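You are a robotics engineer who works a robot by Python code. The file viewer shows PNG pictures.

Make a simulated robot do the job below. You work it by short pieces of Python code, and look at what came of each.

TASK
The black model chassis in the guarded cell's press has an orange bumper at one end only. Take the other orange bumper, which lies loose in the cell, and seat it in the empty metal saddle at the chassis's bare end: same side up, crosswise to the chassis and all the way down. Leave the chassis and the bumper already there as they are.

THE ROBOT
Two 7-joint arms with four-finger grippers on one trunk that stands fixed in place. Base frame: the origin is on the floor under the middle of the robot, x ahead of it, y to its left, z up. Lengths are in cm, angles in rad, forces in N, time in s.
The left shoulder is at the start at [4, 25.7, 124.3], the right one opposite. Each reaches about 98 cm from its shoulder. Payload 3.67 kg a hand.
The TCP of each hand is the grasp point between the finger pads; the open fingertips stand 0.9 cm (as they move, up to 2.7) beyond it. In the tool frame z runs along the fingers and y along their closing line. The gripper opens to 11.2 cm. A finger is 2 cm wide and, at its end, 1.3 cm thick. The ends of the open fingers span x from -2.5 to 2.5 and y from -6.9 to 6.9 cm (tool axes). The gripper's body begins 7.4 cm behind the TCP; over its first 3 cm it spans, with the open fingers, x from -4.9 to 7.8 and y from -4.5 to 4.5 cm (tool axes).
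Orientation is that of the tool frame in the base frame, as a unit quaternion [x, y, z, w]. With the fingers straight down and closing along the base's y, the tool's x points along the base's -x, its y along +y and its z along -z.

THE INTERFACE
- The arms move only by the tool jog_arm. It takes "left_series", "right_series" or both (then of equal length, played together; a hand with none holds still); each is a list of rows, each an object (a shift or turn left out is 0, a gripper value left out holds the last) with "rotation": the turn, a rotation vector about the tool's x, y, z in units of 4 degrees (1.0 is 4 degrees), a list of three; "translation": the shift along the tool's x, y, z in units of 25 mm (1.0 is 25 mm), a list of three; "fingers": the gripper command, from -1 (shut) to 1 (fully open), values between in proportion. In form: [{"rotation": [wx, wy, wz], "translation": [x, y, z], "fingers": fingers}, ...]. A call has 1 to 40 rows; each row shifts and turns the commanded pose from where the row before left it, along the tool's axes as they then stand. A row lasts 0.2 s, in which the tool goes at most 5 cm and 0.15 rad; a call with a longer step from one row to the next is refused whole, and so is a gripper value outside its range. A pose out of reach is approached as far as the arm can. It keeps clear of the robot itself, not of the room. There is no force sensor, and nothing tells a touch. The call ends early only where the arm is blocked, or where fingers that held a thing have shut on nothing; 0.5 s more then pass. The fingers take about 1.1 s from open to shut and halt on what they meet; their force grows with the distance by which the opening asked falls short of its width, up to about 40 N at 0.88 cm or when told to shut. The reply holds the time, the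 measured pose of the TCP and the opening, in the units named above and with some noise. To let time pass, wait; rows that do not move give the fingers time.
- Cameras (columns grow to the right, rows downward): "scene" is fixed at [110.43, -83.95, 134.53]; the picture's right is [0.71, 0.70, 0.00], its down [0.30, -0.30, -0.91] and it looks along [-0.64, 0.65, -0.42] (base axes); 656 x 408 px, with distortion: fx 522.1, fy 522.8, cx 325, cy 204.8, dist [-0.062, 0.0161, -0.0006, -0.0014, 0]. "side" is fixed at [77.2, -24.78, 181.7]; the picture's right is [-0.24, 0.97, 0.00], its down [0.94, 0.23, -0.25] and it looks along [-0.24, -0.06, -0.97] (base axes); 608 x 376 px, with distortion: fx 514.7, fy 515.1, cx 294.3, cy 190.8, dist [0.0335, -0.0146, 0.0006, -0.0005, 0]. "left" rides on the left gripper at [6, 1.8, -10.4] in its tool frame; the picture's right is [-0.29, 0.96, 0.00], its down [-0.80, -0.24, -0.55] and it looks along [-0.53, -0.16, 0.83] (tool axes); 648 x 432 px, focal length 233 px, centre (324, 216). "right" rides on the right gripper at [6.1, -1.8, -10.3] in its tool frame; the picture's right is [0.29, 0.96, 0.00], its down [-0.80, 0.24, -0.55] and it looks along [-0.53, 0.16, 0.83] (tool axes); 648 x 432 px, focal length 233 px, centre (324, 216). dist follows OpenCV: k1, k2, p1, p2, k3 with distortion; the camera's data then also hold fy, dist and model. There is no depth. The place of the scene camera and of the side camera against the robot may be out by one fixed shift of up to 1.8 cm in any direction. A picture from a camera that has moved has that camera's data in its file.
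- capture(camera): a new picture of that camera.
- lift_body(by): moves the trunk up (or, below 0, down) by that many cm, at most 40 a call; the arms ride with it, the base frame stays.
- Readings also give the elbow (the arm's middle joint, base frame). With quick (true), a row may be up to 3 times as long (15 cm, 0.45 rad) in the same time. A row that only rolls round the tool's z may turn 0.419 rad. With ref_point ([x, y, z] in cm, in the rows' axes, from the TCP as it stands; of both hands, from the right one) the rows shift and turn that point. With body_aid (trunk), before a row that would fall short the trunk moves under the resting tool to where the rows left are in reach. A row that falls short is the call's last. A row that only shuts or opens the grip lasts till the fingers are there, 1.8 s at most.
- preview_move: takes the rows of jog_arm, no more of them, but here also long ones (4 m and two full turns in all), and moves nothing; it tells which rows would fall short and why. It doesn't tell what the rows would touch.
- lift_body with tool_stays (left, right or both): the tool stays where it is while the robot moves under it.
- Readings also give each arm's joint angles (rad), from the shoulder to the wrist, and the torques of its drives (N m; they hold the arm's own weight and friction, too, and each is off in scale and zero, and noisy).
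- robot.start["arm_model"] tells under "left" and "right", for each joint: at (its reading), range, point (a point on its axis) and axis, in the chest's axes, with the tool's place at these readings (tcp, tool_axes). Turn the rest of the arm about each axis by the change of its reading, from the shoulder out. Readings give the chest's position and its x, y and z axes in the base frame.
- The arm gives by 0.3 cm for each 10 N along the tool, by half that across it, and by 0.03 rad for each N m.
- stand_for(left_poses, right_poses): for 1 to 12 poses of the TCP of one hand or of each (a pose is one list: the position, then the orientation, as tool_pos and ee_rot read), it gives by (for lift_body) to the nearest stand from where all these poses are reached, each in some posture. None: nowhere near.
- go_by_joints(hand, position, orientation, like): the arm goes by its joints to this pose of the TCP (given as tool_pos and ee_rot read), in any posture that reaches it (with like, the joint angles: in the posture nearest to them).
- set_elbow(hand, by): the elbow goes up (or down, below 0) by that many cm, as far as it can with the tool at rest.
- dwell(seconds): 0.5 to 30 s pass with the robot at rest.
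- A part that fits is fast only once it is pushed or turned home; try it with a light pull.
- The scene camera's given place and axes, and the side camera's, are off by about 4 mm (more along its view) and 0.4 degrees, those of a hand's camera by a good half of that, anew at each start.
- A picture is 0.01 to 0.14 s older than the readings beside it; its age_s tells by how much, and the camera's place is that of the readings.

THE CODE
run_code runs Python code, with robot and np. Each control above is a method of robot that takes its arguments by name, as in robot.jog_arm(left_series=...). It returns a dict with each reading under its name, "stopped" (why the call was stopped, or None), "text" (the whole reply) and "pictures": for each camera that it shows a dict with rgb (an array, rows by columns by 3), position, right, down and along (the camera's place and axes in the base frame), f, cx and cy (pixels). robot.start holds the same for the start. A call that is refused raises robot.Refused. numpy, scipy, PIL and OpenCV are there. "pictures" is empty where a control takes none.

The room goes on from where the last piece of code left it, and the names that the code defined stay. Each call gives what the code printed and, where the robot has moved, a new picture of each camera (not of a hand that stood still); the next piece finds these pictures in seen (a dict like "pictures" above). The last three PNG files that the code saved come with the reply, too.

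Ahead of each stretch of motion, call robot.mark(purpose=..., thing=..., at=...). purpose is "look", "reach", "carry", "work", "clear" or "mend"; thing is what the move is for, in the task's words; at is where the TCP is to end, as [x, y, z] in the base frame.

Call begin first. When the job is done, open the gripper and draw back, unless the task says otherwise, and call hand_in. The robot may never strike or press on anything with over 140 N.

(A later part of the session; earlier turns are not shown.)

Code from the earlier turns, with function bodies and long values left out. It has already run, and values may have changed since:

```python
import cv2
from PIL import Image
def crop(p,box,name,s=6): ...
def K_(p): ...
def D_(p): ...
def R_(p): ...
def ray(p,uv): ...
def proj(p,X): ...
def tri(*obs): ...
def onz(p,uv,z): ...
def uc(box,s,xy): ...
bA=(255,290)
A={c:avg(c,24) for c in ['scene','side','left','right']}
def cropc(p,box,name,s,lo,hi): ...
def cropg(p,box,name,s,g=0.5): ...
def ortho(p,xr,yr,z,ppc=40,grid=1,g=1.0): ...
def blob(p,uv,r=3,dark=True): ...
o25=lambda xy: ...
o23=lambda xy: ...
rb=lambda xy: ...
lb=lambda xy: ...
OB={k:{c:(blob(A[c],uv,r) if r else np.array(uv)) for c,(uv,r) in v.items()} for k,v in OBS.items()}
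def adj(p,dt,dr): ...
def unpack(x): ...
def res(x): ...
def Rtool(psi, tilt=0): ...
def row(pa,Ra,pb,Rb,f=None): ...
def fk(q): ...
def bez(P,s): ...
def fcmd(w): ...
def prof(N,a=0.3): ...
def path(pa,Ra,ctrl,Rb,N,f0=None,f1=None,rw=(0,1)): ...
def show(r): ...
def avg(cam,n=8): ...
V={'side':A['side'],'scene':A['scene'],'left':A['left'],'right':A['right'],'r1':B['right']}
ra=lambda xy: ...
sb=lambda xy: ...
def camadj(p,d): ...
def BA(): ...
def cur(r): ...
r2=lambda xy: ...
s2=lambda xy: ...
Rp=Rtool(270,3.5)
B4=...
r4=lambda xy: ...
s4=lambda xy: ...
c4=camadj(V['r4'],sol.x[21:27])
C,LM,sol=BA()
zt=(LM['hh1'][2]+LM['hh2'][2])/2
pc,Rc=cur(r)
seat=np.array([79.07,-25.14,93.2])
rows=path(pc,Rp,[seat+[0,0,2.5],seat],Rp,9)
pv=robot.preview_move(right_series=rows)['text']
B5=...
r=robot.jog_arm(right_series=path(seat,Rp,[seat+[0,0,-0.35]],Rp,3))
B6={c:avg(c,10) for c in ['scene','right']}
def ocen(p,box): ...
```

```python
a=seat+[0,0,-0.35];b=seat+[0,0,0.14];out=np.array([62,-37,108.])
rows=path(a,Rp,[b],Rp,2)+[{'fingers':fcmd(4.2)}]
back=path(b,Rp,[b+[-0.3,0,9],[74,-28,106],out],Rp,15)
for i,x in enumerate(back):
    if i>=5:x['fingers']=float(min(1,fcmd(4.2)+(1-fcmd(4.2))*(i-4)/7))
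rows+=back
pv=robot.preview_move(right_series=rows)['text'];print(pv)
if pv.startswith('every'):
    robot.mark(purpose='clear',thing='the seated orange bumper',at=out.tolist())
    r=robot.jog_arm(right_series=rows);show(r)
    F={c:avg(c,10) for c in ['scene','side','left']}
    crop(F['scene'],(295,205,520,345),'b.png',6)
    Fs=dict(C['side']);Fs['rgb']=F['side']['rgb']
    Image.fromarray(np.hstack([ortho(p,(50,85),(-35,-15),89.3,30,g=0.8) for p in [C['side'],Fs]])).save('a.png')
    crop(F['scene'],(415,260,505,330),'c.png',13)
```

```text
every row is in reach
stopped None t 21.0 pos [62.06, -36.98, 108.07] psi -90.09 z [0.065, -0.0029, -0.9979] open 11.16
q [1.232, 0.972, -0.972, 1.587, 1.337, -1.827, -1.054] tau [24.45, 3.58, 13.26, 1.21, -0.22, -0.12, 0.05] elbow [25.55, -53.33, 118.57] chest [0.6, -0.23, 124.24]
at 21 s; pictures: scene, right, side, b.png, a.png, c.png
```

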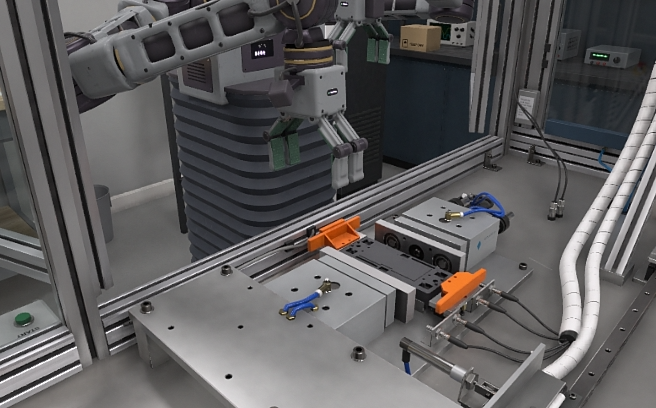

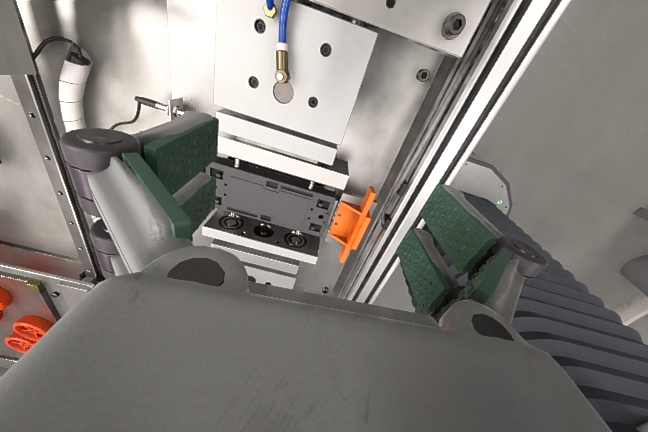

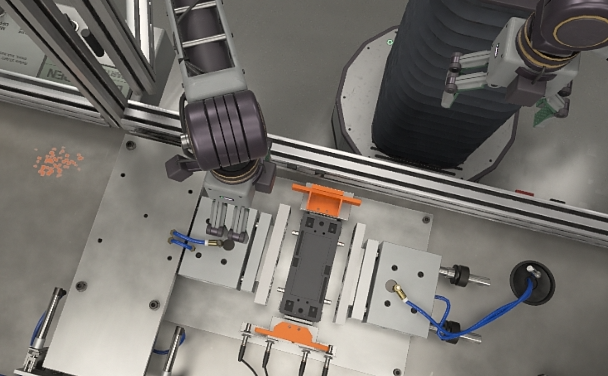

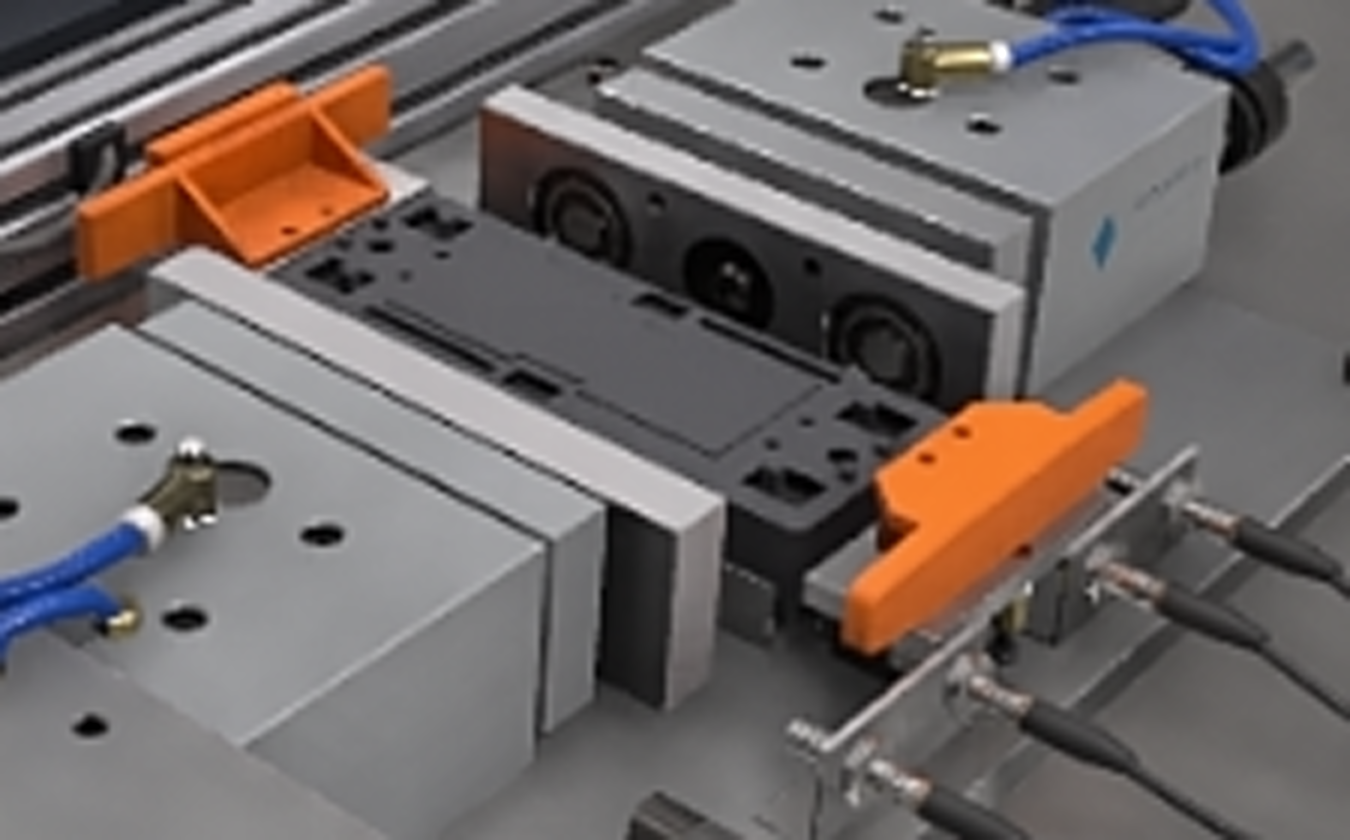

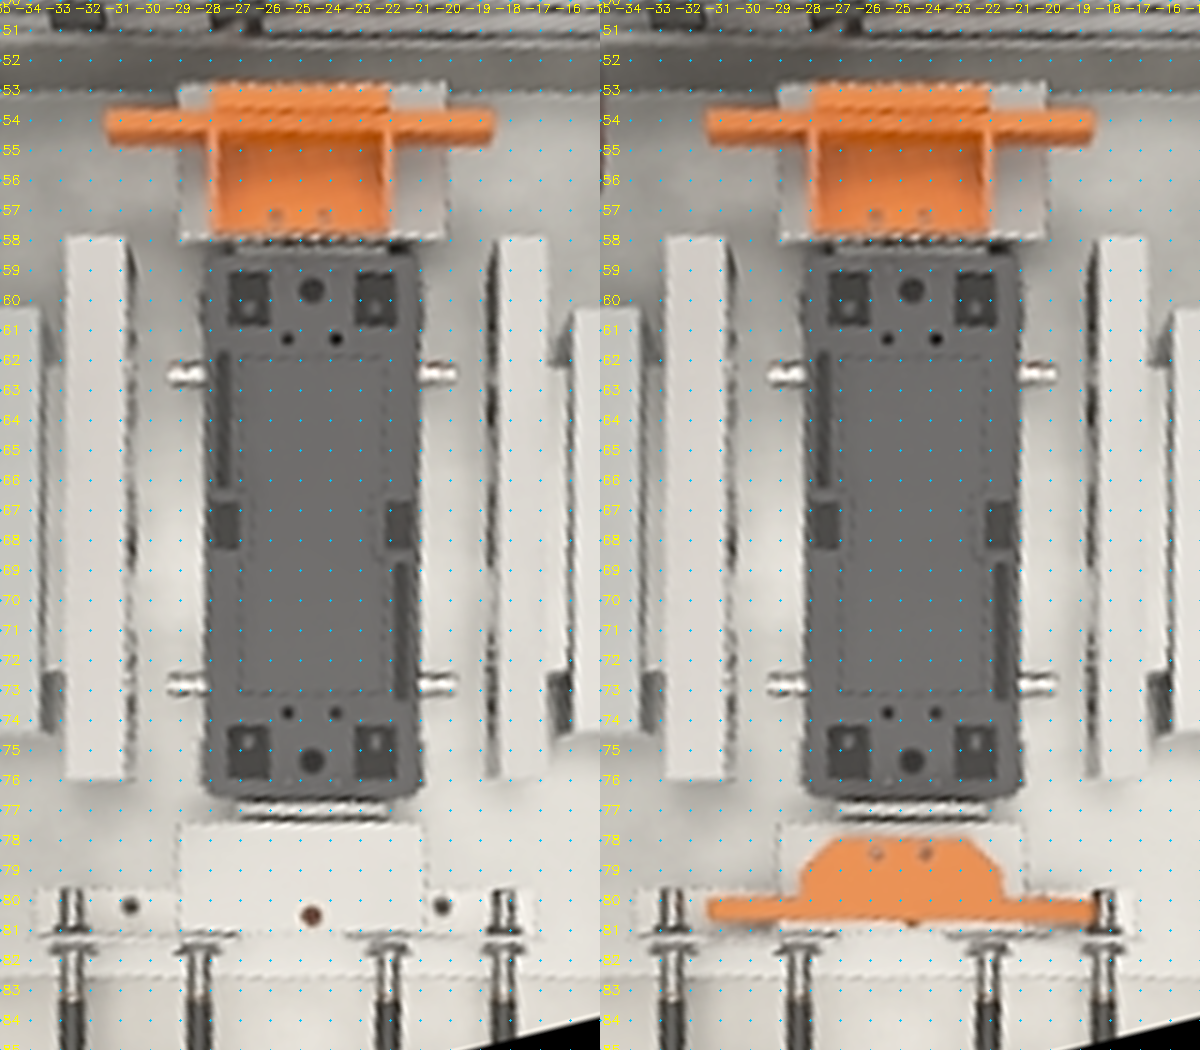

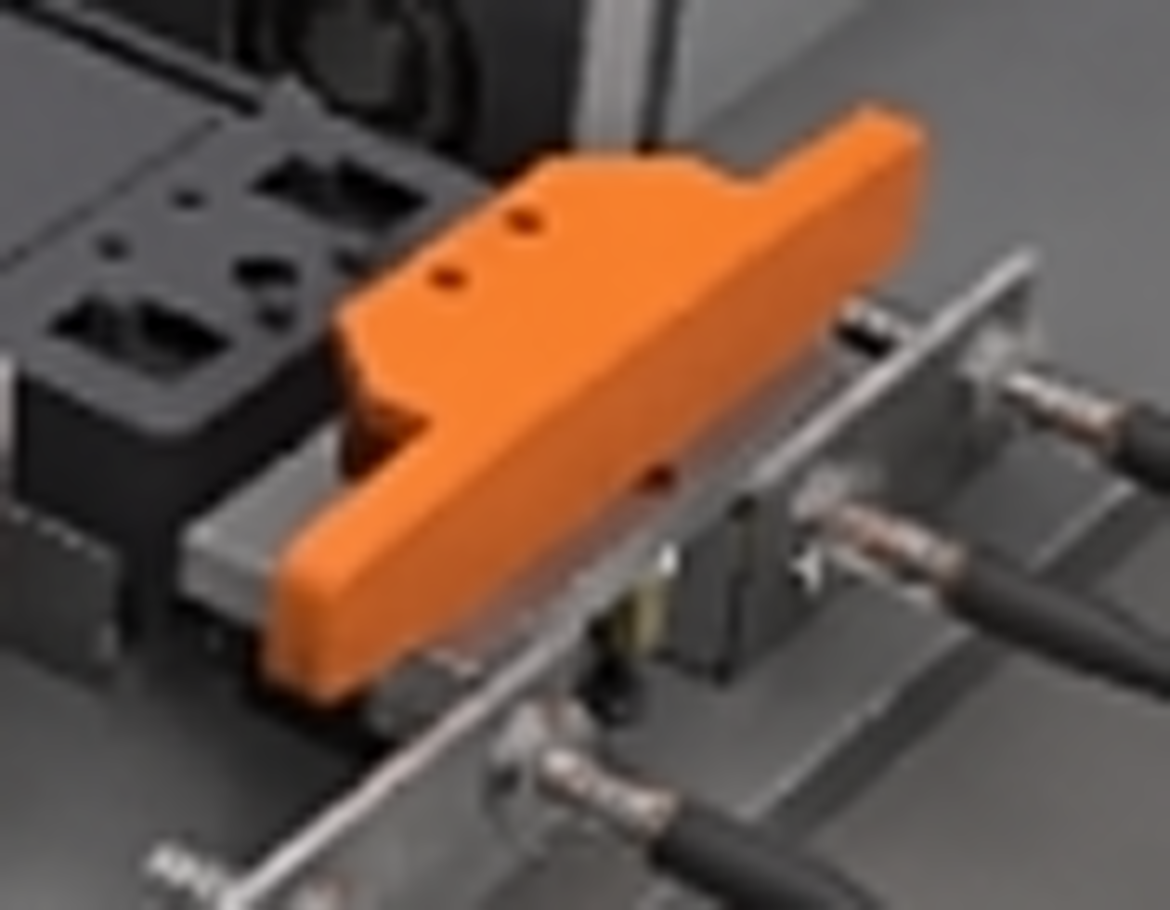

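```python
def sidepx(xy): return proj(C['side'],[50+xy[1]/30,-35+(xy[0]-600)/30,89.3])[0]
fc=lambda xy:uc((415,260),13,xy)
for k,a,b in [('hole R',(877,853),(447,277)),('hole L',(926,853),(524,219)),('end R',(709,909),(305,570)),('end L',(1093,910),(895,118))]:
    print(k,*tri((C['side'],sidepx(a)),(C['scene'],fc(b))))
print('bumper height at start',LM['bh1'][2]-LM['ph2'][2],'saddle top',(LM['red'][2]+LM['pl_nearR'][2])/2)
for nm,(x0,y0,x1,y1) in {'chassis':(285,225,340,310),'first bumper':(288,180,366,222)}.items():
    print(nm,cv2.phaseCorrelate(A['side']['rgb'][y0:y1,x0:x1].mean(2),A['side']['rgb'][y0:y1,x0:x1].mean(2))[0],cv2.phaseCorrelate(A['side']['rgb'][y0:y1,x0:x1].mean(2),F['side']['rgb'][y0:y1,x0:x1].mean(2))[0])
```

```text
hole R [ 78.4  -25.76  91.58] [0.01, 0.01]
hole L [ 78.4  -24.16  91.61] [0.01, 0.01]
end R [ 80.2  -31.25  91.31] [0.04, 0.04]
end L [ 80.22 -18.74  91.3 ] [0.06, 0.06]
bumper height at start 2.2650622234312863 saddle top 89.28565282477146
chassis (0.0, 0.0) (0.009046733041529365, 0.005742168623001476)
first bumper (0.0, 0.5) (0.003642310614843325, 0.5004230925072832)
at 21 s; pictures: none, as the robot has not moved
```

Request:
hand_in()

```text
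Handed in.
```

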